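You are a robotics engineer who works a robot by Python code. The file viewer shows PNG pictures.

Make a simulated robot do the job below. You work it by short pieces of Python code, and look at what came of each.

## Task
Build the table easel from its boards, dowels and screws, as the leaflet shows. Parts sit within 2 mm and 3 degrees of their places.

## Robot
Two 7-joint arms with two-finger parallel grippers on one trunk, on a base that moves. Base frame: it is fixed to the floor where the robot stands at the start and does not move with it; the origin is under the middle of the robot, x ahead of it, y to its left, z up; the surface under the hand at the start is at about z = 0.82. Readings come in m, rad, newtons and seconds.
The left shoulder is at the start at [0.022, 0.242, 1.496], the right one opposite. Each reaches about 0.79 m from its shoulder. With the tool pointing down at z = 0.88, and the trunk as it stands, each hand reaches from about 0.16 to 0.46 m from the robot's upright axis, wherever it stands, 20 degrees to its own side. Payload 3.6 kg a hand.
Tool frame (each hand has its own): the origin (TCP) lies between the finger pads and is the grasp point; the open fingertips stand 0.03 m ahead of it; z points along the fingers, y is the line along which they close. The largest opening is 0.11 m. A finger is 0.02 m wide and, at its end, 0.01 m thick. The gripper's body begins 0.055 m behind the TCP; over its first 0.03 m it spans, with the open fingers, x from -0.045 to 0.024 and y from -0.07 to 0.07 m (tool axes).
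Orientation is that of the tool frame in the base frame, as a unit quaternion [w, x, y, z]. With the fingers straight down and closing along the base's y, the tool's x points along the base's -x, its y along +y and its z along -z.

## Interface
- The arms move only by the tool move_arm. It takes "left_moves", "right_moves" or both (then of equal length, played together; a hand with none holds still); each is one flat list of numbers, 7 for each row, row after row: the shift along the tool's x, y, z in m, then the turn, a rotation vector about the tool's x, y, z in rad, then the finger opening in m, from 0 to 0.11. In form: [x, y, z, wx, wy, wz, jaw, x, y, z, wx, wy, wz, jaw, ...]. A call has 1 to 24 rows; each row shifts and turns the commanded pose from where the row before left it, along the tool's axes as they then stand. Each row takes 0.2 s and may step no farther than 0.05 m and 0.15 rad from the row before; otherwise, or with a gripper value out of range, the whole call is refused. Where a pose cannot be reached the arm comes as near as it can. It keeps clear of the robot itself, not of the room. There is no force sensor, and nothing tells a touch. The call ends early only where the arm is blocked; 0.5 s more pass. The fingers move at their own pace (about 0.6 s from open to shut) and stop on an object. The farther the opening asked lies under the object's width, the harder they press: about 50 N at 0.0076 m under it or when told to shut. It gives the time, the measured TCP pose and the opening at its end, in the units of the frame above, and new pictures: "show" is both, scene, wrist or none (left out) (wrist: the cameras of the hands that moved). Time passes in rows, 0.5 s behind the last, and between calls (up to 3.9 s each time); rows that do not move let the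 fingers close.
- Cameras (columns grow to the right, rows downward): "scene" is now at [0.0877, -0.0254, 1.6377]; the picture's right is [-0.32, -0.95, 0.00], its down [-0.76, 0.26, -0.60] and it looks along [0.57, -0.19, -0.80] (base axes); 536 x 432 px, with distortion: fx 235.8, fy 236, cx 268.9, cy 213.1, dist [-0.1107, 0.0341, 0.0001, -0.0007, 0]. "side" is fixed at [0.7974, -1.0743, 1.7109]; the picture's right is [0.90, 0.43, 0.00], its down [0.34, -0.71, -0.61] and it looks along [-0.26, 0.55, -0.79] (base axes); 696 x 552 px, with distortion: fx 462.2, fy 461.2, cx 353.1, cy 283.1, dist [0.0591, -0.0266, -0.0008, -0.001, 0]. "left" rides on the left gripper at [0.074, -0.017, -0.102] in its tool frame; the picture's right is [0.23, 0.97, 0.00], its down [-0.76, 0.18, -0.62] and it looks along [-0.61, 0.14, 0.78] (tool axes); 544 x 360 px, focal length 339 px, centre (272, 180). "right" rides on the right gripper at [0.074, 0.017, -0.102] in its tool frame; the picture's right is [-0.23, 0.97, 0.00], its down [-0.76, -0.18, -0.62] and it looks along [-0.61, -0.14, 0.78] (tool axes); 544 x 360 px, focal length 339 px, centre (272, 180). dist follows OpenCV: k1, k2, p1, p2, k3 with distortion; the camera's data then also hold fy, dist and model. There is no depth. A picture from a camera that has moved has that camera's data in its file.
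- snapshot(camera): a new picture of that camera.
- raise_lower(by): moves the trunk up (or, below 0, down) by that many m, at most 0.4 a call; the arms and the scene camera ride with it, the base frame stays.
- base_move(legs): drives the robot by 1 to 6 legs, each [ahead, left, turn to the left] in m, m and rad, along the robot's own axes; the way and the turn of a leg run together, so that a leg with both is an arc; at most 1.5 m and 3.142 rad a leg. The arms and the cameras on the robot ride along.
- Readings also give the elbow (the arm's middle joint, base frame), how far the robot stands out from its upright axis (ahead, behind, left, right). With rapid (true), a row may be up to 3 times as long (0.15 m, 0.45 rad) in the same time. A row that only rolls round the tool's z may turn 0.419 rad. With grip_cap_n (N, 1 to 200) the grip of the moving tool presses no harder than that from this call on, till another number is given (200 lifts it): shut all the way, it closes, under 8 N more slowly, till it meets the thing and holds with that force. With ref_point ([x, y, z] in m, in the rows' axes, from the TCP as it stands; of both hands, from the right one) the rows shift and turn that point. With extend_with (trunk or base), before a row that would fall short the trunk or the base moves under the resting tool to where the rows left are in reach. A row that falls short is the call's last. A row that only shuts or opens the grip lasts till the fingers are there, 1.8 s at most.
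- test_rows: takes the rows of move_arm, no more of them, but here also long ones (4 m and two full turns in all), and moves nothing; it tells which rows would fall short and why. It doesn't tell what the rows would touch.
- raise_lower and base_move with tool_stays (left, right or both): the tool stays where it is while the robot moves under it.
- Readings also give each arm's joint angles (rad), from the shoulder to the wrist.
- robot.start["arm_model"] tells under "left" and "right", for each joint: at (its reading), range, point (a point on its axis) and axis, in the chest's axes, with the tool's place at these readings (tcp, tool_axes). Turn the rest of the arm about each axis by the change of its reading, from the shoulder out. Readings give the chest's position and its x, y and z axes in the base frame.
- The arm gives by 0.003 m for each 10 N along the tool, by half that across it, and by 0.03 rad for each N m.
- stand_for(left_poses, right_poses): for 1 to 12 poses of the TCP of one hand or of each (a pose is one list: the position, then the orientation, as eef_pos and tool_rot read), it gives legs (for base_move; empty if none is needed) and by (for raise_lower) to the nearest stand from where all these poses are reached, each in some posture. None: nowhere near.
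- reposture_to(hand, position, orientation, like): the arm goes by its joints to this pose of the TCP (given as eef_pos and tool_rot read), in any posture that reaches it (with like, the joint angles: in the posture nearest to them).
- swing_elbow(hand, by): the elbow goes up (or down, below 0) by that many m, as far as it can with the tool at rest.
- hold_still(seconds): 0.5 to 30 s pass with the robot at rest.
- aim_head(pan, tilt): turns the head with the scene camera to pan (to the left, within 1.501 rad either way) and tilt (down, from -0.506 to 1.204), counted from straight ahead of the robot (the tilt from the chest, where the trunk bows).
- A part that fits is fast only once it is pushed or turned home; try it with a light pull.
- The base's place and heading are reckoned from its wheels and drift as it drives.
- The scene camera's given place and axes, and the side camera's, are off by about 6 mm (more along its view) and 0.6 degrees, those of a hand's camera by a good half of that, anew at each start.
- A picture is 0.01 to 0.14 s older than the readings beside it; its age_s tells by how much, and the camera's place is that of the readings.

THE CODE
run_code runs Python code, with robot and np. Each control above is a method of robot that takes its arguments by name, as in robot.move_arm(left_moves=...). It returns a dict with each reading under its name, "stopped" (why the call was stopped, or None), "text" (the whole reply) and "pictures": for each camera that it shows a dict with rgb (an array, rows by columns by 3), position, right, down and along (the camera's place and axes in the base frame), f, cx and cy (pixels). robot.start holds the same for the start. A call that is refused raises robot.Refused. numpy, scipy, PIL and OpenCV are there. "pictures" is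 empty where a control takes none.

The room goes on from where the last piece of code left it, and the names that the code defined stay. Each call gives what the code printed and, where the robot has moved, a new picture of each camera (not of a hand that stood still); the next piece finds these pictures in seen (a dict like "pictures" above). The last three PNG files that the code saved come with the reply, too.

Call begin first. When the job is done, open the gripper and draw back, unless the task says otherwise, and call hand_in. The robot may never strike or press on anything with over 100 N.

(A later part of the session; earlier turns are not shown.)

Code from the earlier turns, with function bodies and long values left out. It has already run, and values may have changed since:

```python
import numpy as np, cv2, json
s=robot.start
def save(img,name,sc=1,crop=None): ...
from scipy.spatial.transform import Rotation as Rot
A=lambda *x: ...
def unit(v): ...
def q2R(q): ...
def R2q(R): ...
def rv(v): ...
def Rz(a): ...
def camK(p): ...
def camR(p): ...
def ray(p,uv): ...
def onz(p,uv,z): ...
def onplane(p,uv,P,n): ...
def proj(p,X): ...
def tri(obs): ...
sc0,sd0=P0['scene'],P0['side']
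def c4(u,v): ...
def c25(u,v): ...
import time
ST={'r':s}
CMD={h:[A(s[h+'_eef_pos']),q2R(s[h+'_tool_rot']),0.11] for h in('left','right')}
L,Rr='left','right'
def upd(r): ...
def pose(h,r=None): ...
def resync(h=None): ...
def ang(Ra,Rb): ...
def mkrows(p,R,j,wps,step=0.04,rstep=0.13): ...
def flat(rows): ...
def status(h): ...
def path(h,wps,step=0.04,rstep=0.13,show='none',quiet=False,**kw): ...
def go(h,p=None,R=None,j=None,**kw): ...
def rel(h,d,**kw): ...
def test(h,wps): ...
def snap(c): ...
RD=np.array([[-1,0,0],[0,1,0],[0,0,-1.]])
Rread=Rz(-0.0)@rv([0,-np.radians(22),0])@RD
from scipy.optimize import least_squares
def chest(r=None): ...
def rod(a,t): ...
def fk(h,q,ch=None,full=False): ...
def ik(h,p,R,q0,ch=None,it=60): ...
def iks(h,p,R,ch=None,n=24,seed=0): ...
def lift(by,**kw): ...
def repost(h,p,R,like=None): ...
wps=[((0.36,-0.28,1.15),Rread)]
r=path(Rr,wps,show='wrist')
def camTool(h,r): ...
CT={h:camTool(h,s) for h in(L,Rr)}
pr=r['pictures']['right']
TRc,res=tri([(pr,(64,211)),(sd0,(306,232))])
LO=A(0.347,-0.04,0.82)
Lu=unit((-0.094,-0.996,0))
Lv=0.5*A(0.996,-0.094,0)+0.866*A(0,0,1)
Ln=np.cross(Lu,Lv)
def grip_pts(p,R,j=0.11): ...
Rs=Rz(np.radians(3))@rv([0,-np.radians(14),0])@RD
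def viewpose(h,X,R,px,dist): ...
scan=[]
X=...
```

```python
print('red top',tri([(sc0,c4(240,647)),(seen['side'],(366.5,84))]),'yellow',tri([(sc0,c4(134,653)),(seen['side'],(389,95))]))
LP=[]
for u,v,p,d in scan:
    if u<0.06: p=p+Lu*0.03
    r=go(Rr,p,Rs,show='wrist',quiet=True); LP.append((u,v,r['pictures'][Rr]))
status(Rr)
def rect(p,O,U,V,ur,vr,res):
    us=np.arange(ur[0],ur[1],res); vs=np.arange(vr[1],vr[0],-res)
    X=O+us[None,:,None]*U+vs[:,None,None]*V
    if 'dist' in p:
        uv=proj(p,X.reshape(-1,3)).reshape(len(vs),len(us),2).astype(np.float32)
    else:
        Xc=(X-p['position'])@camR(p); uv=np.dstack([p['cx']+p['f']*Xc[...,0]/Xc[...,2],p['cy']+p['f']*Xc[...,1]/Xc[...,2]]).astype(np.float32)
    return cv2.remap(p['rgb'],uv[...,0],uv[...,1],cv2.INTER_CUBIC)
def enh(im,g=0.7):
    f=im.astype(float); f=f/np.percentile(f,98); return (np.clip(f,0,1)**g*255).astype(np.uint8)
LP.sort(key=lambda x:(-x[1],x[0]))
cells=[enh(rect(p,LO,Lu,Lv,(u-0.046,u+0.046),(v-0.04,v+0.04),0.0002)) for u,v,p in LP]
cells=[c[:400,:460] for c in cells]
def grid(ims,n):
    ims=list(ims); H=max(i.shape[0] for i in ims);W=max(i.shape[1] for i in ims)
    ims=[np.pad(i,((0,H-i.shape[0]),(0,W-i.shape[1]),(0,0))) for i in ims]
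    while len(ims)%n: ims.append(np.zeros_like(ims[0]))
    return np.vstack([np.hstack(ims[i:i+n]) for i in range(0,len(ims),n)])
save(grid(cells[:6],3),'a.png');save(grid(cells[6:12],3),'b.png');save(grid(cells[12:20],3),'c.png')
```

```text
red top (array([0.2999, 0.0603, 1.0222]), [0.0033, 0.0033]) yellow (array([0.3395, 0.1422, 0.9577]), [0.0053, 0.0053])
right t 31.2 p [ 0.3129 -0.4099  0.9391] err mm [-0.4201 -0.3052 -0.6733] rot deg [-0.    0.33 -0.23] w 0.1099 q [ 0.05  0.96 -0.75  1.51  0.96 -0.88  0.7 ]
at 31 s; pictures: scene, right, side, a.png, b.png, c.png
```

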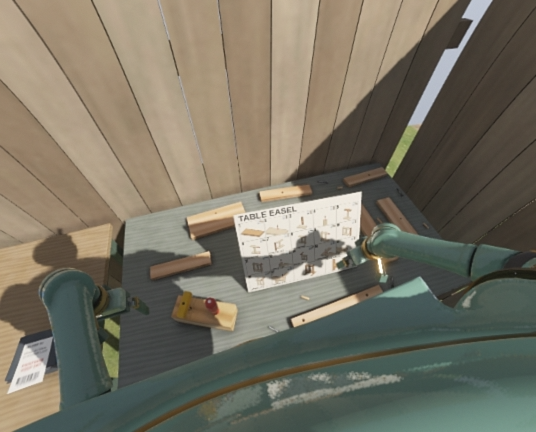

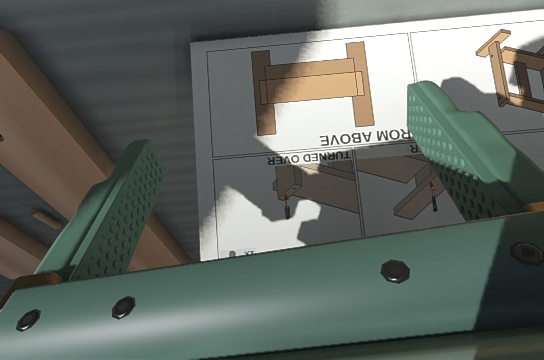

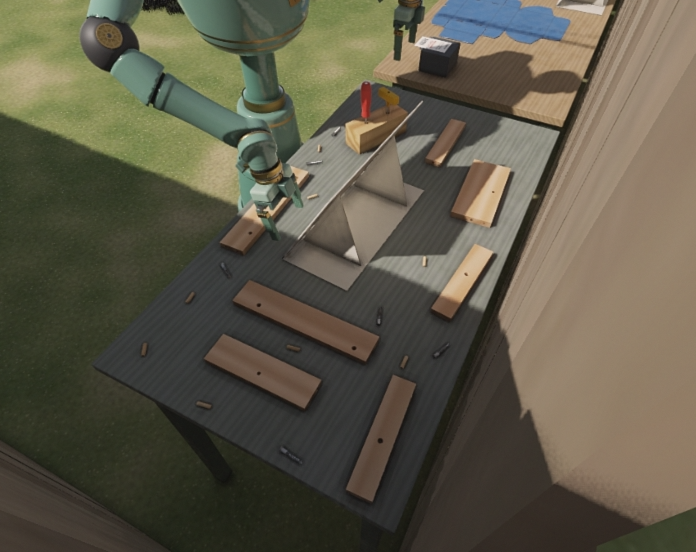

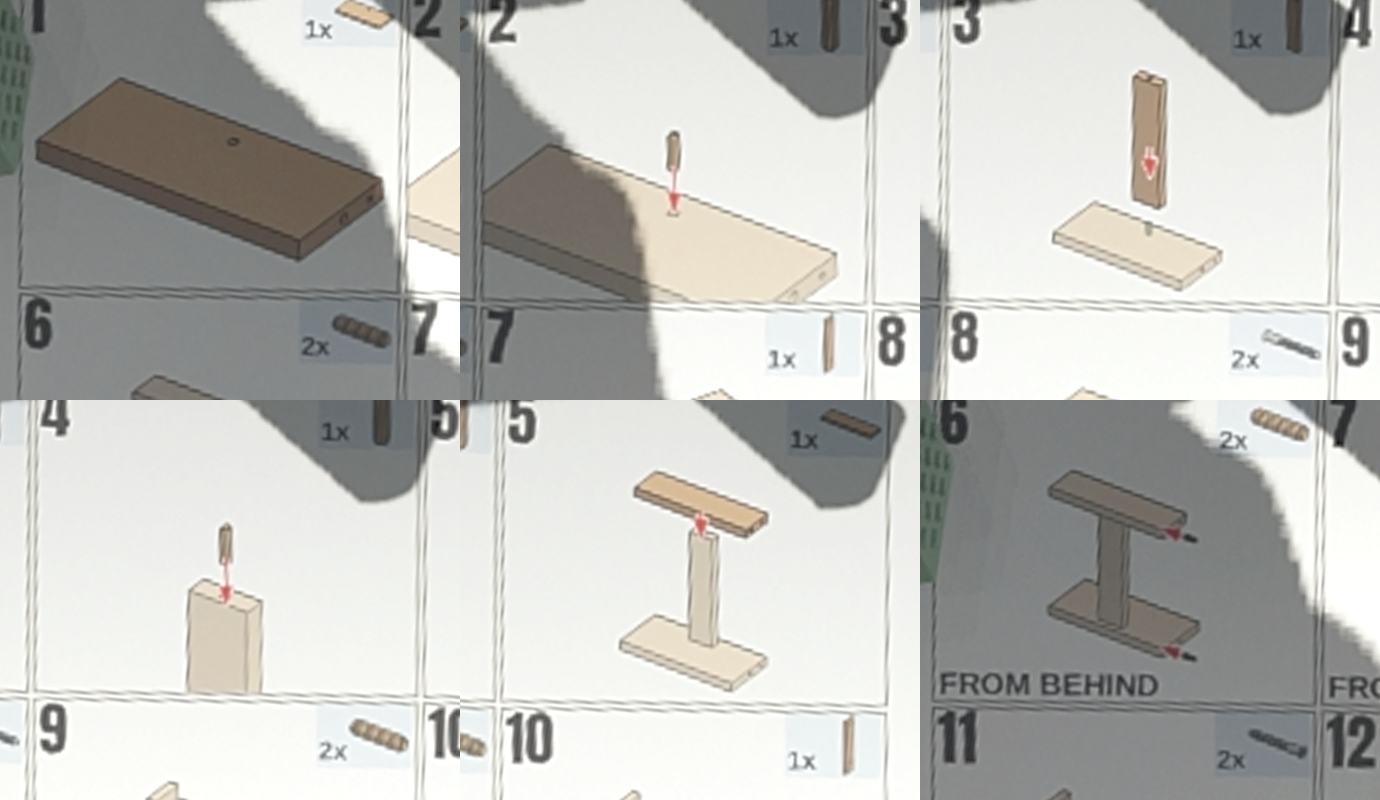

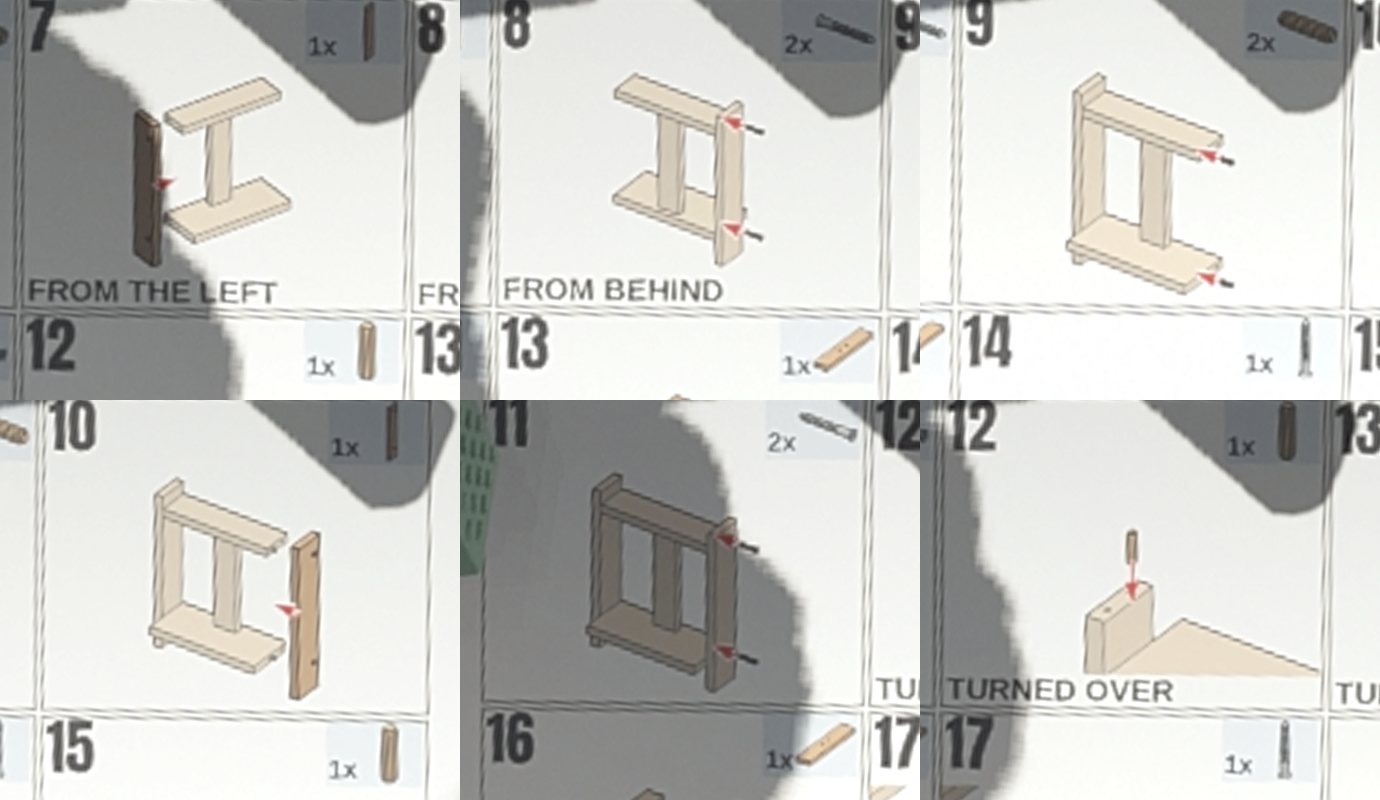

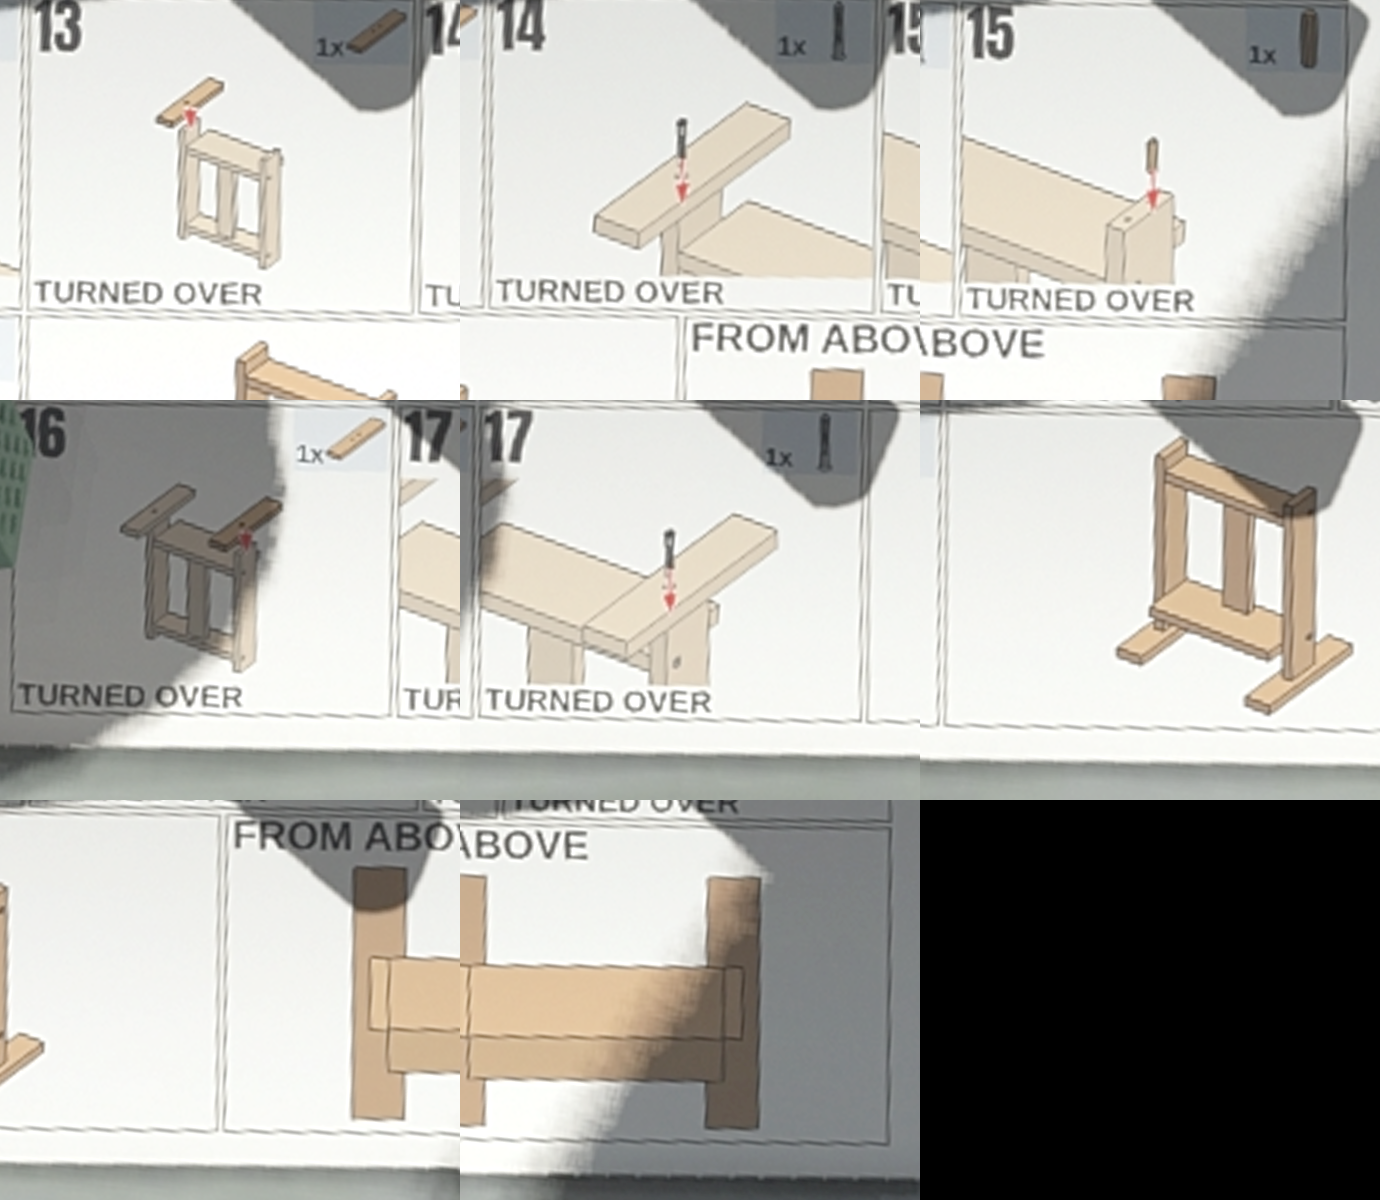

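```python
import pickle
def ori(yaw=0,pitch=0,roll=0):
    # yaw about base z, pitch: fingers forward, roll about the tool's x
    return Rz(np.radians(yaw))@rv([0,-np.radians(pitch),0])@RD@rv([np.radians(roll),0,0])
def shot(h,r=None):
    r=r or ST['r']
    c=r['pictures'][h] if h in r.get('pictures',{}) else snap(h)
    c=dict(c); c['h']=h; c['tp'],c['tR']=pose(h,r); c['cmd']=(CMD[h][0].copy(),CMD[h][1].copy()); c['q']=r[h+'_joint angles']; c['base']=r['robot x, y, heading']; c['w']=r[h+'_width']
    return c
cal=[]
for yaw,pitch,roll,u,v,dist in [(0,14,0,0.28,0.15,0.28),(35,10,0,0.28,0.15,0.27),(60,0,0,0.25,0.15,0.30),(30,-10,0,0.2,0.17,0.3),(0,-12,0,0.2,0.17,0.28),(-30,0,0,0.25,0.15,0.3),(-55,0,0,0.28,0.15,0.3),(-25,20,0,0.28,0.15,0.26),(0,35,0,0.25,0.2,0.24),(0,15,22,0.25,0.17,0.27),(0,15,-22,0.25,0.17,0.27),(15,25,10,0.2,0.2,0.25),(0,14,0,0.2,0.15,0.3)]:
    R=ori(yaw,pitch,roll); X=LO+Lu*u+Lv*v
    while True:
        p=viewpose(Rr,X,R,(275,85),dist); g=grip_pts(p,R)
        if ((g-LO)@Ln).min()>0.05: break
        dist+=0.005
    cal.append((p,R)); print(p,round(dist,3))
print(test(Rr,[((0.28,-0.38,1.0),Rs)]+cal))
```

```text
[ 0.3242 -0.3211  1.0931] 0.28
[ 0.3451 -0.3558  1.0935] 0.275
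[ 0.3666 -0.3349  1.143 ] 0.32
[ 0.3991 -0.2474  1.1514] 0.305
[ 0.4117 -0.2424  1.1272] 0.28
[ 0.365  -0.2695  1.1245] 0.3
[ 0.3742 -0.2825  1.1384] 0.315
[ 0.3312 -0.2924  1.0702] 0.26
[ 0.3389 -0.2968  1.0799] 0.24
[ 0.3437 -0.2382  1.0895] 0.27
[ 0.3429 -0.3483  1.0923] 0.27
[ 0.3498 -0.244   1.0978] 0.25
[ 0.3199 -0.2399  1.1092] 0.3
every row is in reach
at 31 s; pictures: scene, side
```

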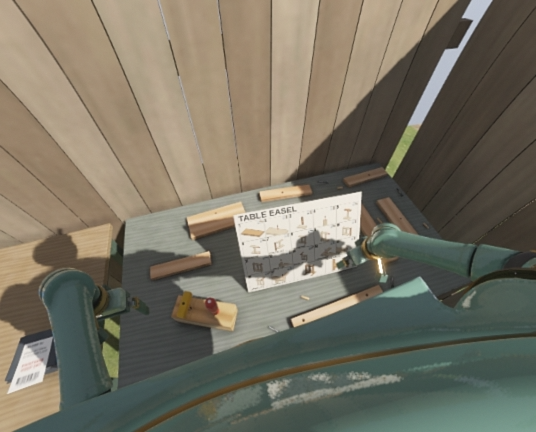

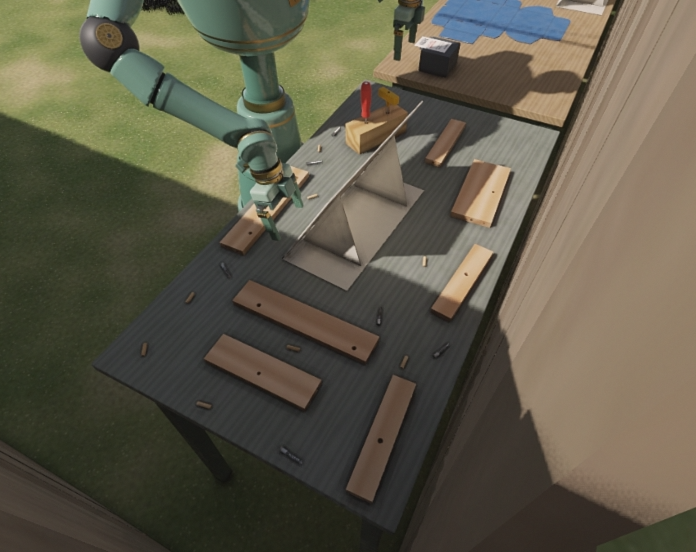

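```python
go(Rr,(0.28,-0.38,1.0),Rs,quiet=True)
CALR=[]
for p,R in cal:
    go(Rr,p,R,quiet=True); r=upd(robot.hold_still(seconds=0.5)); status(Rr); CALR.append(shot(Rr))
save(grid([c['rgb'][::2,::2] for c in CALR],5),'a.png')
for c in CALR[:13]:
    print(c['tR'].T@(c['position']-c['tp']), np.degrees(Rot.from_matrix(CT[L][1].T@CT[L][1]@(c['tR'].T@camR(c))@CT[Rr][1].T).as_rotvec()).round(2), c['base'])
```

```text
right t 33.5 p [ 0.3252 -0.321   1.0934] err mm [0.9859 0.1135 0.2637] rot deg [-0.24  0.22  0.09] w 0.1099 q [ 0.13  1.07 -0.67  2.11  1.13 -1.51  1.28]
right t 35.4 p [ 0.3445 -0.3553  1.0933] err mm [-0.6312  0.4539 -0.2418] rot deg [ 0.28  0.23 -0.17] w 0.1099 q [ 0.25  1.14 -0.7   1.93  1.41 -1.4   0.41]
right t 37.1 p [ 0.3672 -0.3351  1.142 ] err mm [ 0.5987 -0.1621 -0.9786] rot deg [-0.07  0.36  0.  ] w 0.1099 q [ 0.55  1.03 -0.82  1.91  1.68 -1.88  0.25]
right t 39.1 p [ 0.3986 -0.2462  1.1506] err mm [-0.4513  1.1633 -0.7673] rot deg [0.15 0.14 0.01] w 0.1099 q [ 0.87  0.74 -1.1   1.72  1.9  -2.2   1.11]
right t 41.0 p [ 0.4119 -0.2425  1.125 ] err mm [ 0.2149 -0.0926 -2.1619] rot deg [-0.01  0.29 -0.11] w 0.1099 q [ 0.86  0.69 -1.1   1.56  1.9  -2.09  1.47]
right t 42.9 p [ 0.3654 -0.2686  1.1246] err mm [0.4128 0.9027 0.0603] rot deg [-0.1   0.5   0.09] w 0.1099 q [ 0.68  0.92 -1.05  1.93  1.62 -1.86  2.  ]
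right t 44.5 p [ 0.3753 -0.2822  1.1367] err mm [ 1.1292  0.2651 -1.6689] rot deg [-0.05  0.15  0.08] w 0.1099 q [ 0.72  0.95 -1.04  1.92  1.66 -1.86  2.4 ]
right t 46.3 p [ 0.3309 -0.2916  1.0688] err mm [-0.2528  0.8269 -1.3777] rot deg [-0.25  0.24  0.09] w 0.1099 q [ 0.46  1.01 -1.16  2.09  0.92 -1.59  2.03]
right t 48.1 p [ 0.3376 -0.2961  1.0798] err mm [-1.3024  0.6753 -0.1037] rot deg [-0.18  0.45  0.18] w 0.1099 q [ 0.39  1.16 -1.23  2.15  0.43 -1.16  1.68]
right t 49.8 p [ 0.3437 -0.2374  1.0888] err mm [-0.0002  0.805  -0.7178] rot deg [-0.21  0.01 -0.04] w 0.1099 q [ 0.57  0.7  -1.21  2.01  1.21 -2.28  2.  ]
right t 52.1 p [ 0.3424 -0.3475  1.0908] err mm [-0.5434  0.8254 -1.5424] rot deg [ 0.08  0.38 -0.02] w 0.1099 q [ 0.38  1.31 -0.99  1.87  1.61 -0.81  0.57]
right t 54.0 p [ 0.3499 -0.2434  1.0973] err mm [ 0.1394  0.5607 -0.5286] rot deg [0.07 0.24 0.21] w 0.1099 q [ 0.41  0.93 -1.08  2.17  0.81 -1.61  1.42]
right t 55.5 p [ 0.3194 -0.2405  1.1086] err mm [-0.5138 -0.6222 -0.5933] rot deg [-0.13  0.11  0.1 ] w 0.1099 q [ 0.42  0.96 -1.01  2.21  1.15 -1.72  1.62]
[ 0.0736  0.0181 -0.101 ] [ 0.   -0.19  0.19] [0.0018, 0.0031, 0.002]
[ 0.0724  0.0166 -0.1007] [-0.02 -0.01  0.11] [0.0018, 0.0031, 0.002]
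[ 0.0735  0.0164 -0.1025] [ 0.09 -0.15  0.2 ] [0.0018, 0.0031, 0.002]
[ 0.0737  0.0161 -0.1019] [-0.04 -0.01  0.06] [0.0018, 0.0031, 0.002]
[ 0.0736  0.0173 -0.1035] [-0.04 -0.16 -0.01] [0.0018, 0.0031, 0.002]
[ 0.0742  0.017  -0.1035] [-0.07 -0.06  0.13] [0.0018, 0.0031, 0.002]
[ 0.0744  0.0174 -0.1019] [ 0.08 -0.13  0.2 ] [0.0018, 0.0031, 0.002]
[ 0.0718  0.0159 -0.1015] [-0.14 -0.11  0.05] [0.0018, 0.0031, 0.002]
[ 0.0725  0.0189 -0.1011] [-0.02 -0.18  0.15] [0.0018, 0.0031, 0.002]
[ 0.0737  0.0177 -0.1022] [-0.03 -0.07  0.01] [0.0018, 0.0031, 0.002]
[ 0.0719  0.0175 -0.1022] [ 0.03 -0.22  0.02] [0.0018, 0.0031, 0.002]
[ 0.0735  0.0161 -0.1022] [ 0.13 -0.02  0.01] [0.0018, 0.0031, 0.002]
[ 0.0732  0.0171 -0.1032] [-0.19 -0.16  0.11] [0.0018, 0.0031, 0.002]
at 56 s; pictures: scene, right, side, a.png
```

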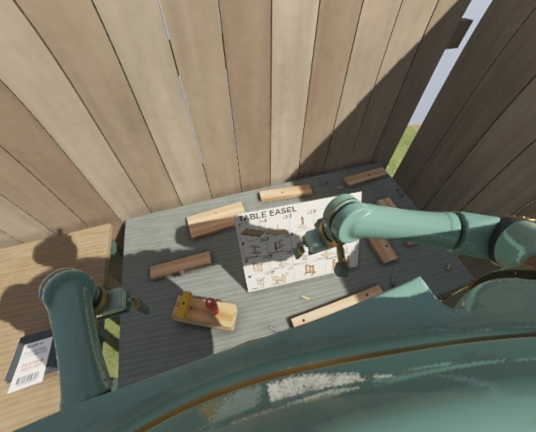

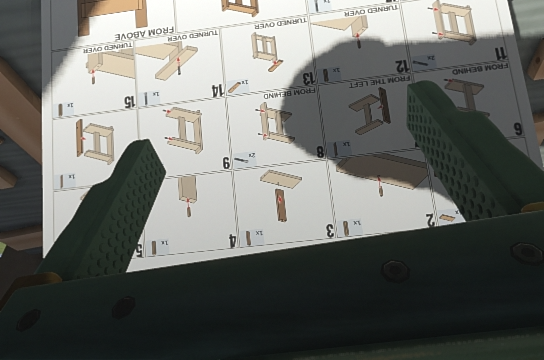

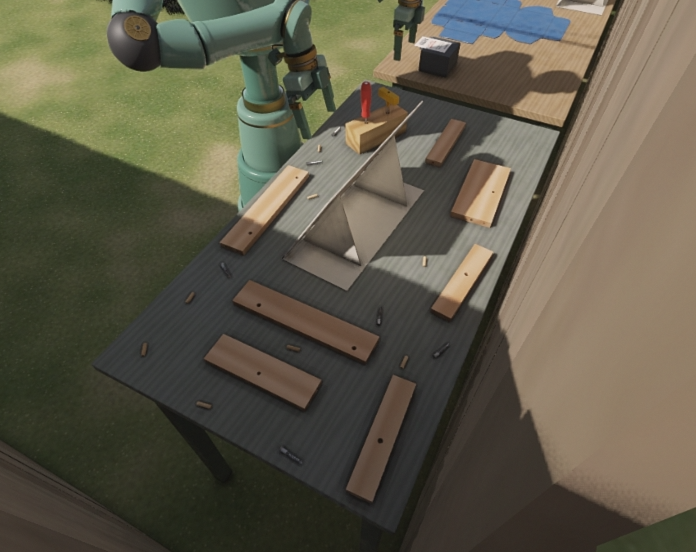

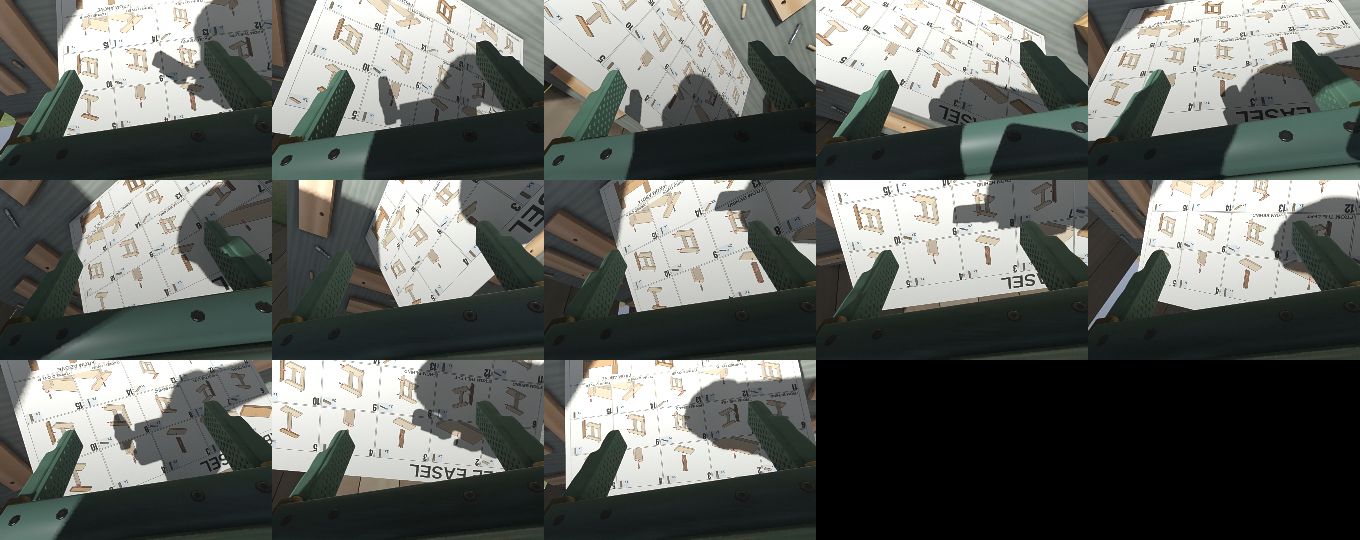

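```python
for c in CALR:
    p,R=c['cmd']; print(R.T@(c['position']-p), np.degrees(Rot.from_matrix((R.T@camR(c))@CT[Rr][1].T).as_rotvec()).round(2))
# gripper masks (open jaws)
def polymask(polys):
    m=np.ones((360,544),np.uint8)*255
    for P in polys: cv2.fillPoly(m,[np.array(P,np.int32)],0)
    return cv2.erode(m,np.ones((7,7),np.uint8))
MASK={Rr:polymask([[(0,280),(35,268),(85,188),(118,160),(135,138),(152,138),(168,170),(125,272),(520,205),(440,218),(408,135),(405,82),(430,78),(455,108),(482,112),(544,190),(544,360),(0,360)],[(0,288),(544,208),(544,360),(0,360)]]),
      L:polymask([[(0,165),(70,108),(98,106),(122,78),(148,80),(146,130),(95,212),(0,212)],[(0,195),(544,272),(544,360),(0,360)],[(382,165),(400,136),(418,138),(440,175),(465,190),(515,272),(420,268)]])}
def normimg(rgb,sig=6):
    g=np.log(cv2.cvtColor(rgb,cv2.COLOR_RGB2GRAY).astype(np.float32)+8)
    bg=cv2.morphologyEx(g,cv2.MORPH_CLOSE,cv2.getStructuringElement(cv2.MORPH_ELLIPSE,(13,13)))
    return cv2.GaussianBlur(bg-g,(0,0),1.2)
RES=0.0005; UR=(0,0.42); VR=(0,0.31)
def rectn(p,h):
    im=rect(p,LO,Lu,Lv,UR,VR,RES); q=dict(p); q['rgb']=MASK[h]; m=rect(q,LO,Lu,Lv,UR,VR,RES)>250
    return normimg(im),cv2.erode(m.astype(np.uint8),np.ones((5,5),np.uint8))>0
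imsR=[p for u,v,p in LP]+CALR
RN=[rectn(p,Rr) for p in imsR]
st=np.array([np.where(m,n,np.nan) for n,m in RN[:20]])
import warnings; warnings.simplefilter('ignore')
mos=np.nan_to_num(np.nanmedian(st,0)).astype(np.float32)
save(np.dstack([(255-np.clip(mos*250,0,255)).astype(np.uint8)]*3),'a.png',1.3)
```

```text
[ 0.0723  0.0184 -0.1013] [0.22 0.03 0.05]
[ 0.0726  0.017  -0.1007] [-0.34  0.02  0.34]
[ 0.0729  0.0153 -0.1019] [-0.18  0.09  0.2 ]
[ 0.0733  0.0169 -0.1012] [-0.23  0.03  0.01]
[ 0.0724  0.0173 -0.1018] [-0.05  0.13  0.1 ]
[ 0.0736  0.0185 -0.104 ] [0.27 0.32 0.03]
[ 0.0739  0.0187 -0.1002] [ 0.23 -0.08  0.12]
[ 0.0727  0.0168 -0.1004] [ 0.14  0.01 -0.14]
[ 0.0729  0.0194 -0.1023] [ 0.02  0.27 -0.1 ]
[ 0.0738  0.0191 -0.1018] [ 0.18 -0.06 -0.01]
[ 0.0722  0.0179 -0.1011] [-0.04  0.11  0.2 ]
[ 0.0732  0.0161 -0.102 ] [-0.07  0.17 -0.17]
[ 0.0737  0.0165 -0.1029] [-0.09 -0.05 -0.02]
at 56 s; pictures: a.png
```

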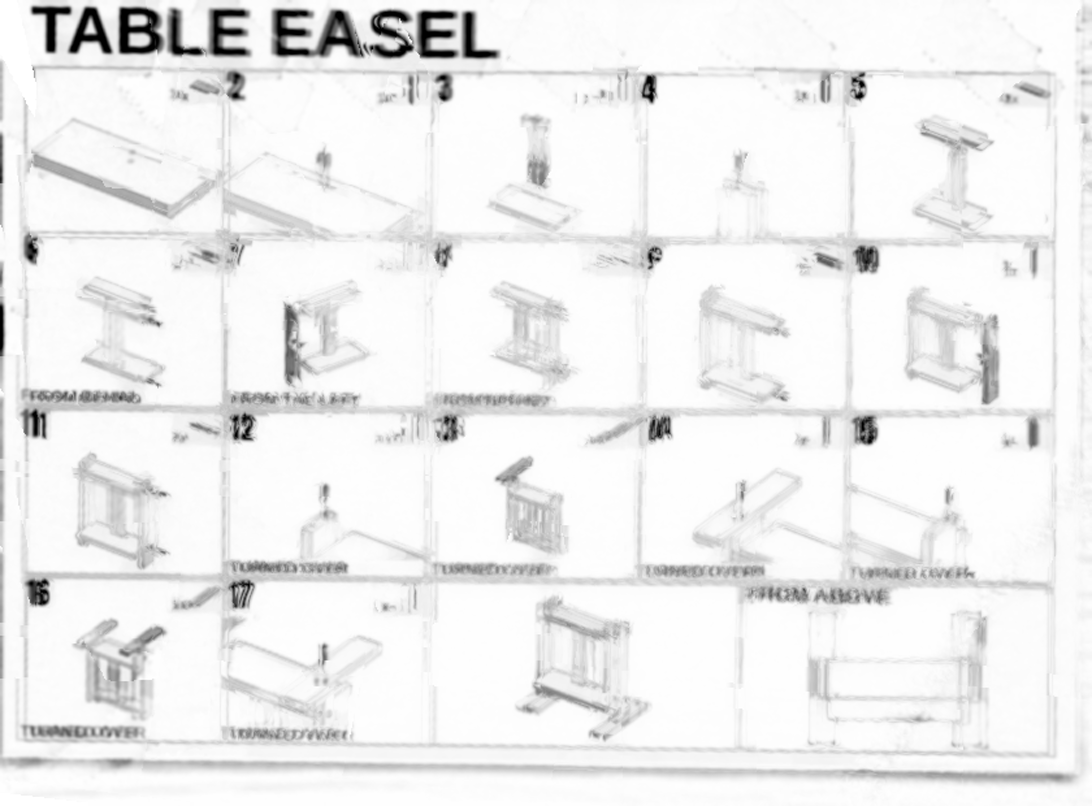

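```python
def g2X(x,y): return LO+(UR[0]+x*RES)*Lu+(VR[1]-y*RES)*Lv
def match(T,n,m,x,y,hw,sr):
    x0,y0=int(x)-hw-sr,int(y)-hw-sr
    if x0<0 or y0<0 or x0+2*(hw+sr)+1>n.shape[1] or y0+2*(hw+sr)+1>n.shape[0]: return None
    S=n[y0:y0+2*(hw+sr)+1,x0:x0+2*(hw+sr)+1]
    c=cv2.matchTemplate(S,T,cv2.TM_CCOEFF_NORMED); _,mx,_,(i,j)=cv2.minMaxLoc(c)
    if mx<0.8 or min(i,j)<1 or max(i,j)>2*sr-1: return None
    dx=(c[j,i-1]-c[j,i+1])/(2*(c[j,i-1]-2*c[j,i]+c[j,i+1])); dy=(c[j-1,i]-c[j+1,i])/(2*(c[j-1,i]-2*c[j,i]+c[j+1,i]))
    xx,yy=x0+hw+i,y0+hw+j
    if not m[yy-hw:yy+hw+1,xx-hw:xx+hw+1].all(): return None
    return xx+dx,yy+dy
feats=[];hw=12
for k,(u,v,p) in enumerate(LP):
    n,m=RN[k]; mm=np.zeros_like(m,np.uint8)
    cx,cy=int((u-UR[0])/RES),int((VR[1]-v)/RES); mm[max(cy-75,0):cy+55,max(cx-80,0):cx+78]=1
    mm&=cv2.erode(m.astype(np.uint8),np.ones((2*hw+3,2*hw+3),np.uint8))
    for c in cv2.goodFeaturesToTrack(n,10,0.03,18,mask=mm,blockSize=11)[:,0]:
        x,y=int(c[0]),int(c[1])
        if x>hw and y>hw: feats.append((x,y,n[y-hw:y+hw+1,x-hw:x+hw+1].copy()))
def track(ims,RNs,sr=16):
    obs=[]
    for k,(p,(n,m)) in enumerate(zip(ims,RNs)):
        o=[]
        for fi,(x,y,T) in enumerate(feats):
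            r_=match(T,n,m,x,y,hw,sr)
            if r_: o.append((fi,*proj(p,g2X(*r_))[0],x,y))
        o=np.array(o)
        if len(o)>=8:
            H,inl=cv2.findHomography(o[:,3:5],o[:,1:3],cv2.RANSAC,3.0); o=o[inl[:,0]>0]
        obs.append(o)
    return obs
obsR=track(imsR,RN); print([len(o) for o in obsR],len(feats))
from scipy.sparse import lil_matrix
def BA(ims,obs,f0=338.6,fixf=False):
    N=len(ims);F=len(feats)
    # per-view pose (6), feature uv (2), f ; plane fixed as gauge
    x0=np.r_[np.zeros(6*N),np.zeros(2*F),0.,0.]
    X0=np.array([g2X(x,y) for x,y,T in feats])
    Rs_=[camR(p) for p in ims]
    def res(x):
        d=x[6*N:6*N+2*F].reshape(F,2)*1e-3; X=X0+d[:,:1]*Lu+d[:,1:]*Lv; out=[]
        for k in range(N):
            o=obs[k]; R=Rs_[k]@rv(x[6*k:6*k+3]*1e-3); c=ims[k]['position']+x[6*k+3:6*k+6]*1e-3
            Xc=(X[o[:,0].astype(int)]-c)@R; n=Xc[:,:2]/Xc[:,2:]; n=n*(1+x[-1]*1e-2*(n**2).sum(1,keepdims=True))
            out.append((n*(f0+x[-2])+[272,180]-o[:,1:3]).ravel()/0.2)
        out.append(x[:6*N]/30); out.append(x[6*N:6*N+2*F]/20); out.append(x[-2:]*(100 if fixf else 0.01))
        return np.concatenate(out)
    M=len(res(x0)); S=lil_matrix((M,len(x0)),dtype=int); i=0
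    for k in range(N):
        for fi in obs[k][:,0].astype(int):
            S[i:i+2,6*k:6*k+6]=1;S[i:i+2,6*N+2*fi:6*N+2*fi+2]=1;S[i:i+2,-2:]=1;i+=2
    nobs=i
    for j in range(len(x0)): S[i+j,j]=1
    from scipy.optimize._numdiff import approx_derivative, group_columns
    S=S.tocsr(); g=group_columns(S); x=x0
    for it in range(10):
        r_=res(x); w=np.ones(M); w[:nobs]=1/np.sqrt(1+(r_[:nobs]/(2 if it>2 else 20))**2)
        J=approx_derivative(res,x,method='2-point',abs_step=1e-4,sparsity=(S,g)).multiply(w[:,None]).tocsr()
        x=x-np.linalg.solve((J.T@J).toarray(),J.T@(r_*w))
    r_=res(x)[:nobs]*0.2; print('rms px',np.sqrt((r_**2).mean()),'med',np.median(abs(r_)),'df,k1',x[-2:])
    return [(ims[k]['position']+x[6*k+3:6*k+6]*1e-3,Rs_[k]@rv(x[6*k:6*k+3]*1e-3)) for k in range(N)],x
t0=time.time(); PB,xb=BA(imsR,obsR); print(time.time()-t0)
```

```text
[24, 25, 30, 21, 19, 34, 37, 42, 29, 19, 42, 43, 51, 35, 32, 31, 27, 31, 21, 26, 79, 60, 90, 112, 89, 76, 62, 58, 43, 66, 76, 58, 112] 195
rms px 0.11452479289456206 med 0.04280662632181986 df,k1 [ 0.0347 -0.047 ]
0.8440492153167725
at 56 s; pictures: none, as the robot has not moved
```

```python
NOM={Rr:(A(0.074,0.017,-0.102),None),L:(A(0.074,-0.017,-0.102),None)}
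def nomR(h):
    a=unit(-NOM[h][0]); rgt=unit(np.cross(A(0,0,-1),a)); rgt*=np.sign(rgt[1]); return np.array([rgt,np.cross(a,rgt),a]).T
print(nomR(Rr),CT[Rr][1]); print(nomR(L),CT[L][1])
NOM={h:(NOM[h][0],nomR(h)) for h in NOM}
def toolFromCam(h,c):
    R=camR(c)@NOM[h][1].T; return c['position']-R@NOM[h][0],R
def handeye(h,TP,PBs,pr=True):
    def res(x):
        ce,Re=NOM[h][0]+x[:3]*1e-3,NOM[h][1]@rv(x[3:6]*1e-3); G=rv(x[6:9]*1e-3); out=[]
        for (p,R),(c,Rc) in zip(TP,PBs):
            cw=A(.4,-.25,1)+(1+x[12]*1e-3)*G@(c-A(.4,-.25,1))+x[9:12]*1e-3; Rw=G@Rc
            Rt=Rw@Re.T; pt=cw-Rt@ce
            out.append(np.r_[(pt-p)*1e3,Rot.from_matrix(Rt@R.T).as_rotvec()*1e3*0.3])
        return np.concatenate(out)
    o=least_squares(res,np.zeros(13)); r_=o.fun.reshape(-1,6)
    sd=np.sqrt(np.diag(np.linalg.inv(o.jac.T@o.jac)))*r_.std()
    if pr: print('x',o.x.round(2),'\n sd',sd[:6].round(2),'res mm',r_[:,:3].std(0),'mrad',r_[:,3:].std(0)/0.3)
    return o.x,r_
scanmap={(u,v):(p+Lu*0.03 if u<0.06 else p) for u,v,p,d in scan}
cmdR=[(scanmap[(u,v)],Rs) for u,v,p in LP]+[c['cmd'] for c in CALR]
print('cmd'); xa,ra=handeye(Rr,cmdR,PB)
print('cam'); xc,rc=handeye(Rr,[toolFromCam(Rr,c) for c in imsR],PB)
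print('tcp'); xt,rt=handeye(Rr,[(c['tp'],c['tR']) for c in CALR],PB[20:])
print(np.c_[ra,rc].round(2))
```

```text
[[-0.2239 -0.7818 -0.582 ]
 [ 0.9746 -0.1796 -0.1337]
 [ 0.     -0.5971  0.8022]] [[-0.2252 -0.7631 -0.6058]
 [ 0.9743 -0.1759 -0.1405]
 [ 0.0007 -0.6219  0.7831]]
[[ 0.2239 -0.7818 -0.582 ]
 [ 0.9746  0.1796  0.1337]
 [ 0.     -0.5971  0.8022]] [[ 0.2272 -0.7619 -0.6065]
 [ 0.9738  0.1775  0.1419]
 [-0.0005 -0.6229  0.7823]]
cmd
x [  0.38  -1.47   2.54 -33.21  -2.88   0.34  -4.54  -6.11  -3.92   3.36  -1.81  -5.58   5.87] 
 sd [0.34 0.34 0.62 0.87 0.9  0.84] res mm [0.4474 0.3933 0.445 ] mrad [1.944  1.8688 2.9125]
cam
x [ 0.33 -1.5   1.32  0.67  0.42 -3.19 -6.02 -0.25 -4.81  3.8  -1.37 -5.76  7.57] 
 sd [0.33 0.33 0.59 0.83 0.86 0.8 ] res mm [0.6718 0.6726 0.7234] mrad [1.3183 1.2305 0.9531]
tcp
x [  0.27  -2.05   2.83 -31.53  -0.72  -1.8   -6.16   0.86  -3.57   2.68  -1.89  -7.37   6.65] 
 sd [0.33 0.25 0.67 0.66 0.87 0.87] res mm [0.3589 0.3573 0.4758] mrad [1.0896 0.8352 0.9972]
[[-0.21  0.65 -0.31 -0.54  0.48 -0.93 -0.93 -0.12  0.4  -0.36  0.2   0.24]
 [-0.67 -0.56  0.3   0.07  0.98 -0.45  1.15 -0.07  0.11  0.74  0.63  0.09]
 [-0.88  0.6   0.83 -0.67  0.3  -1.07 -0.09 -0.48  0.65  0.11 -0.19  0.32]
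 [ 0.23 -0.28 -0.04 -0.32  0.53 -0.81 -1.44 -0.3  -0.52  0.04  0.53  0.13]
 [-0.17  0.22 -0.04  0.3   0.24 -0.55 -0.69 -0.29  0.04  0.17  0.02  0.11]
 [ 0.43 -0.26 -0.96 -0.36  0.45 -0.83  0.55 -0.88  0.37 -0.26  0.1  -0.37]
 [-0.77 -0.34 -0.3   0.4   0.12 -0.33  0.86 -0.13  1.07  1.02 -0.08  0.29]
 [-0.61 -0.6  -0.05  0.73 -0.01 -0.16  0.51  1.62  0.31  0.71 -0.22  0.32]
 [-0.33  0.04 -0.22  0.4   0.38 -0.32 -0.25  0.79 -0.14  0.31 -0.03  0.52]
 [ 0.55 -0.89  0.3   0.19 -0.01 -0.67 -0.2   0.21  0.33 -0.26 -0.36 -0.06]
 [ 0.53  0.43  0.48 -0.34  0.06 -0.52 -0.25  1.05  0.47 -0.46 -0.1  -0.12]
 [ 0.13  0.29  0.37 -0.98  0.59 -0.81 -0.07  0.37  0.74 -0.21  0.33 -0.13]
 [ 0.3   0.03  0.44 -0.89  0.17 -0.85  0.53  0.43 -0.3  -0.04  0.14 -0.25]
 [ 0.42  0.02 -0.34 -0.75  0.2  -1.03 -0.58 -0.63 -0.41 -0.12 -0.44  0.12]
 [ 0.34 -0.33 -0.43  0.12  0.46 -1.01 -0.06 -0.03  1.07  0.02  0.46 -0.37]
 [ 0.46 -0.2   0.07 -1.05 -0.83 -0.58 -1.89 -0.87 -0.56 -1.1  -0.96 -0.41]
 [ 0.01 -0.36  0.1   0.17 -0.54 -0.53 -1.09  0.14 -0.93  0.07 -0.66 -0.2 ]
 [-0.13 -0.06 -1.08  0.1   0.51 -0.38  0.13  0.16 -0.68 -0.29  0.18  0.16]
 [ 0.23 -0.27 -0.09  0.3   0.67 -0.47  0.67 -0.61 -1.46 -0.11  0.45  0.15]
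 [-0.11  0.42  0.1   0.2   0.13 -0.99  0.66  0.63  1.02 -0.05  0.1  -0.42]
 [ 0.92  0.34  0.27 -0.79 -0.54  0.73  0.16 -0.3   0.27 -0.03  0.28 -0.06]
 [ 0.1   0.59 -0.2   1.26 -0.28  0.31  0.04 -0.09  0.62 -0.3  -0.41  0.44]
 [ 0.23 -0.18  0.06  0.29 -0.02  0.81 -0.26  0.3  -0.15  0.41  0.2   0.53]
 [-0.68 -0.1   0.39  1.29 -0.54  1.02  0.4  -0.21  0.62  0.05 -0.33  0.01]
 [ 0.34 -0.07 -0.18  0.52 -0.09  0.46  0.19  0.09 -0.41 -0.4   0.22 -0.21]
 [-0.27  0.45 -0.08  0.53  0.64  1.11  0.4  -0.01 -2.28 -0.01 -0.38 -0.03]
 [ 0.41 -0.08 -0.5   0.22 -1.33  0.74  0.39 -0.06  0.51  0.12 -0.7   0.06]
 [ 0.39  0.18 -0.37 -0.46 -0.59  1.14 -0.21  1.39  0.21 -0.14 -0.07 -0.59]
 [-0.45  0.34  0.71 -0.52  0.94  1.92  0.29 -1.79  0.05 -0.07  0.52  0.36]
 [ 0.28  0.39  0.3  -0.39 -0.8   0.83  0.93 -1.07  0.52  0.2   0.13 -0.02]
 [-0.07  0.42 -0.69  0.46 -0.44  0.89 -0.69 -0.04 -0.79 -0.14  0.04  0.05]
 [-0.23 -0.12  0.47  0.29  0.09  1.72  0.49  0.71 -0.08  0.59  0.01 -0.2 ]
 [-0.7  -0.72  0.68  0.24 -1.08  1.11  0.34  0.1  -0.68 -0.5   0.19 -0.41]]
at 56 s; pictures: none, as the robot has not moved
```

```python
NOM={Rr:(A(0.0735,0.017,-0.102),None),L:(A(0.0735,-0.017,-0.102),None)}
def meanR(Rs_): return Rot.from_matrix(np.array(Rs_)).mean().as_matrix()
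mR=meanR([c['tR'].T@camR(c) for c in CALR]); mp=np.mean([c['tR'].T@(c['position']-c['tp']) for c in CALR],0); print(mp,mR)
Mi=np.diag([1,-1,1.]); Mc=np.diag([-1,1,1.])
NOM={Rr:(NOM[Rr][0],mR),L:(NOM[L][0],Mi@mR@Mc)}; print(NOM[L][1])
print('cmd'); xa,ra=handeye(Rr,cmdR,PB)
print('cam'); xc,rc=handeye(Rr,[toolFromCam(Rr,c) for c in imsR],PB)
print('tcp'); xt,rt=handeye(Rr,[(c['tp'],c['tR']) for c in CALR],PB[20:])
go(Rr,(0.28,-0.52,1.10),RD)
call=[]
for yaw,pitch,roll,u,v,dist in [(0,14,0,0.1,0.2,0.28),(-30,10,0,0.12,0.2,0.27),(-60,5,0,0.15,0.2,0.30),(-30,-10,0,0.12,0.2,0.3),(0,-12,0,0.1,0.2,0.28),(25,0,0,0.1,0.2,0.3),(45,0,0,0.08,0.2,0.3),(20,20,0,0.08,0.22,0.26),(0,35,0,0.1,0.24,0.24),(0,15,22,0.1,0.22,0.27),(0,15,-22,0.12,0.2,0.27),(-15,25,10,0.12,0.22,0.25),(-20,14,-15,0.14,0.12,0.2),(-10,14,-5,0.1,0.2,0.2),(-35,10,-20,0.18,0.18,0.2),(0,14,0,0.1,0.15,0.3)]:
    R=ori(yaw,pitch,roll); X=LO+Lu*u+Lv*v
    while True:
        p=viewpose(L,X,R,(275,85),dist); g=grip_pts(p,R)
        if ((g-LO)@Ln).min()>0.04 and all(x[2]>1.07 or x[1]<-0.01 for x in g): break
        dist+=0.005
    call.append((p,R)); print(p,round(dist,3))
print(test(L,[((0.33,0.28,1.14),RD),((0.35,0.0,1.14),ori(0,10))]+call))
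```

```text
[ 0.0732  0.0171 -0.1021] [[-0.2268 -0.7616 -0.6071]
 [ 0.9739 -0.1774 -0.1413]
 [-0.0001 -0.6234  0.7819]]
[[ 0.2268 -0.7616 -0.6071]
 [ 0.9739  0.1774  0.1413]
 [ 0.0001 -0.6234  0.7819]]
cmd
x [ 0.88 -1.47  2.54 -0.07 -1.1  -2.06 -4.54 -6.11 -3.92  3.36 -1.81 -5.58  5.87] 
 sd [0.34 0.34 0.62 0.87 0.9  0.83] res mm [0.4474 0.3933 0.445 ] mrad [1.944  1.8688 2.9125]
cam
x [ 0.29 -1.51  1.31  0.68  0.43 -3.18 -6.01 -0.24 -4.81  3.8  -1.37 -5.75  7.57] 
 sd [0.32 0.33 0.59 0.83 0.86 0.8 ] res mm [0.6701 0.6739 0.7241] mrad [1.3187 1.2297 0.9531]
tcp
x [ 0.77 -2.05  2.83  1.6   1.1  -4.17 -6.16  0.86 -3.57  2.68 -1.89 -7.37  6.65] 
 sd [0.33 0.25 0.67 0.66 0.87 0.86] res mm [0.3589 0.3573 0.4758] mrad [1.0896 0.8352 0.9972]
right t 57.8 p [ 0.2796 -0.5193  1.0999] err mm [-0.4  0.7 -0.1] rot deg [0.   0.23 0.  ] w 0.1099 q [ 0.27  1.52 -0.91  1.75  1.68 -1.12  0.57]
[ 0.3692 -0.1593  1.1367] 0.28
[ 0.3852 -0.1508  1.1327] 0.27
[ 0.395  -0.1583  1.1633] 0.3
[ 0.4223 -0.1756  1.1714] 0.3
[ 0.439  -0.1593  1.152 ] 0.28
[ 0.4073 -0.1765  1.1673] 0.3
[ 0.4184 -0.1685  1.1765] 0.31
[ 0.3869 -0.1616  1.1314] 0.26
[ 0.3757 -0.1573  1.1159] 0.24
[ 0.3846 -0.1037  1.138 ] 0.27
[ 0.3745 -0.2324  1.1139] 0.27
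[ 0.3797 -0.1368  1.1176] 0.25
[ 0.3568 -0.2022  1.0111] 0.215
[ 0.4059 -0.156   1.0838] 0.215
[ 0.3741 -0.2453  1.0696] 0.225
[ 0.3326 -0.1589  1.1095] 0.3
left hand would fall short: row 6, 7, 8, 9, 10, 13, 14, 15, 16, 17, 18 (row 6: joint 2 at its end (1 is at the shoulder); short by 0.02 m and 0.367 rad; another posture of the arm reaches the last pose; with extend_with the robot looks for a place from which the rows are in reach)
at 58 s; pictures: scene, right, side
```

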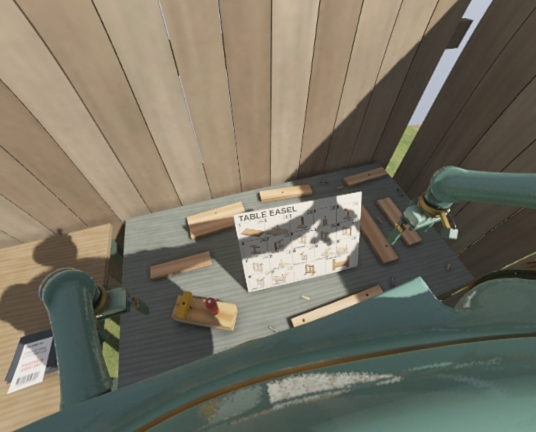

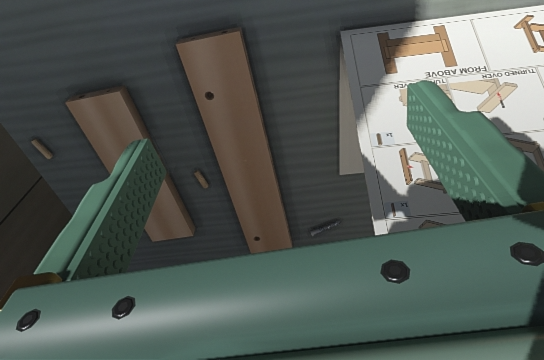

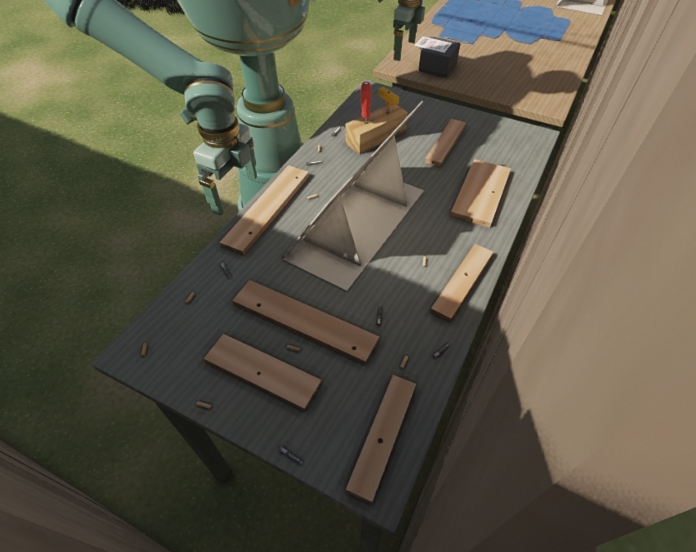

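```python
HE={Rr:(NOM[Rr][0]+A(0.6,-1.7,2.2)*1e-3,NOM[Rr][1]@rv(A(0.9,0.5,-3.4)*1e-3)),L:(NOM[L][0].copy(),NOM[L][1].copy())}
CT=HE
r=go(L,(0.33,0.28,1.12),RD)
r=go(L,(0.36,0.12,1.10),ori(0,-12),show='wrist'); im1=shot(L)
r=go(L,(0.50,0.12,1.06),ori(0,10),show='wrist'); im2=shot(L)
h1=upd(robot.aim_head(pan=-1.4,tilt=0.8))['pictures']['scene']
h2=upd(robot.aim_head(pan=1.4,tilt=0.8))['pictures']['scene']
upd(robot.aim_head(pan=0.0,tilt=0.95))
save(grid([im1['rgb'],im2['rgb']],1),'a.png',2)
save(grid([h1['rgb'],h2['rgb']],2),'b.png',1.3)
```

```text
left t 59.8 p [0.3319 0.2809 1.1191] err mm [ 1.9  0.9 -0.9] rot deg [0.11 0.   0.11] w 0.1101 q [ 0.21  0.74 -0.48  2.05  1.58 -2.25  1.48]
left t 61.2 p [0.3597 0.1197 1.1001] err mm [-0.3 -0.3  0.1] rot deg [ 0.23 -0.18 -0.02] w 0.1101 q [ 0.56  0.34 -0.85  1.66  1.76 -2.47  1.86]
left t 62.6 p [0.5026 0.1206 1.0591] err mm [ 2.6  0.6 -0.9] rot deg [-0.01  0.02  0.11] w 0.1101 q [ 0.66  0.19 -0.79  1.22  1.01 -1.77  1.19]
at 69 s; pictures: scene, left, side, a.png, b.png
```

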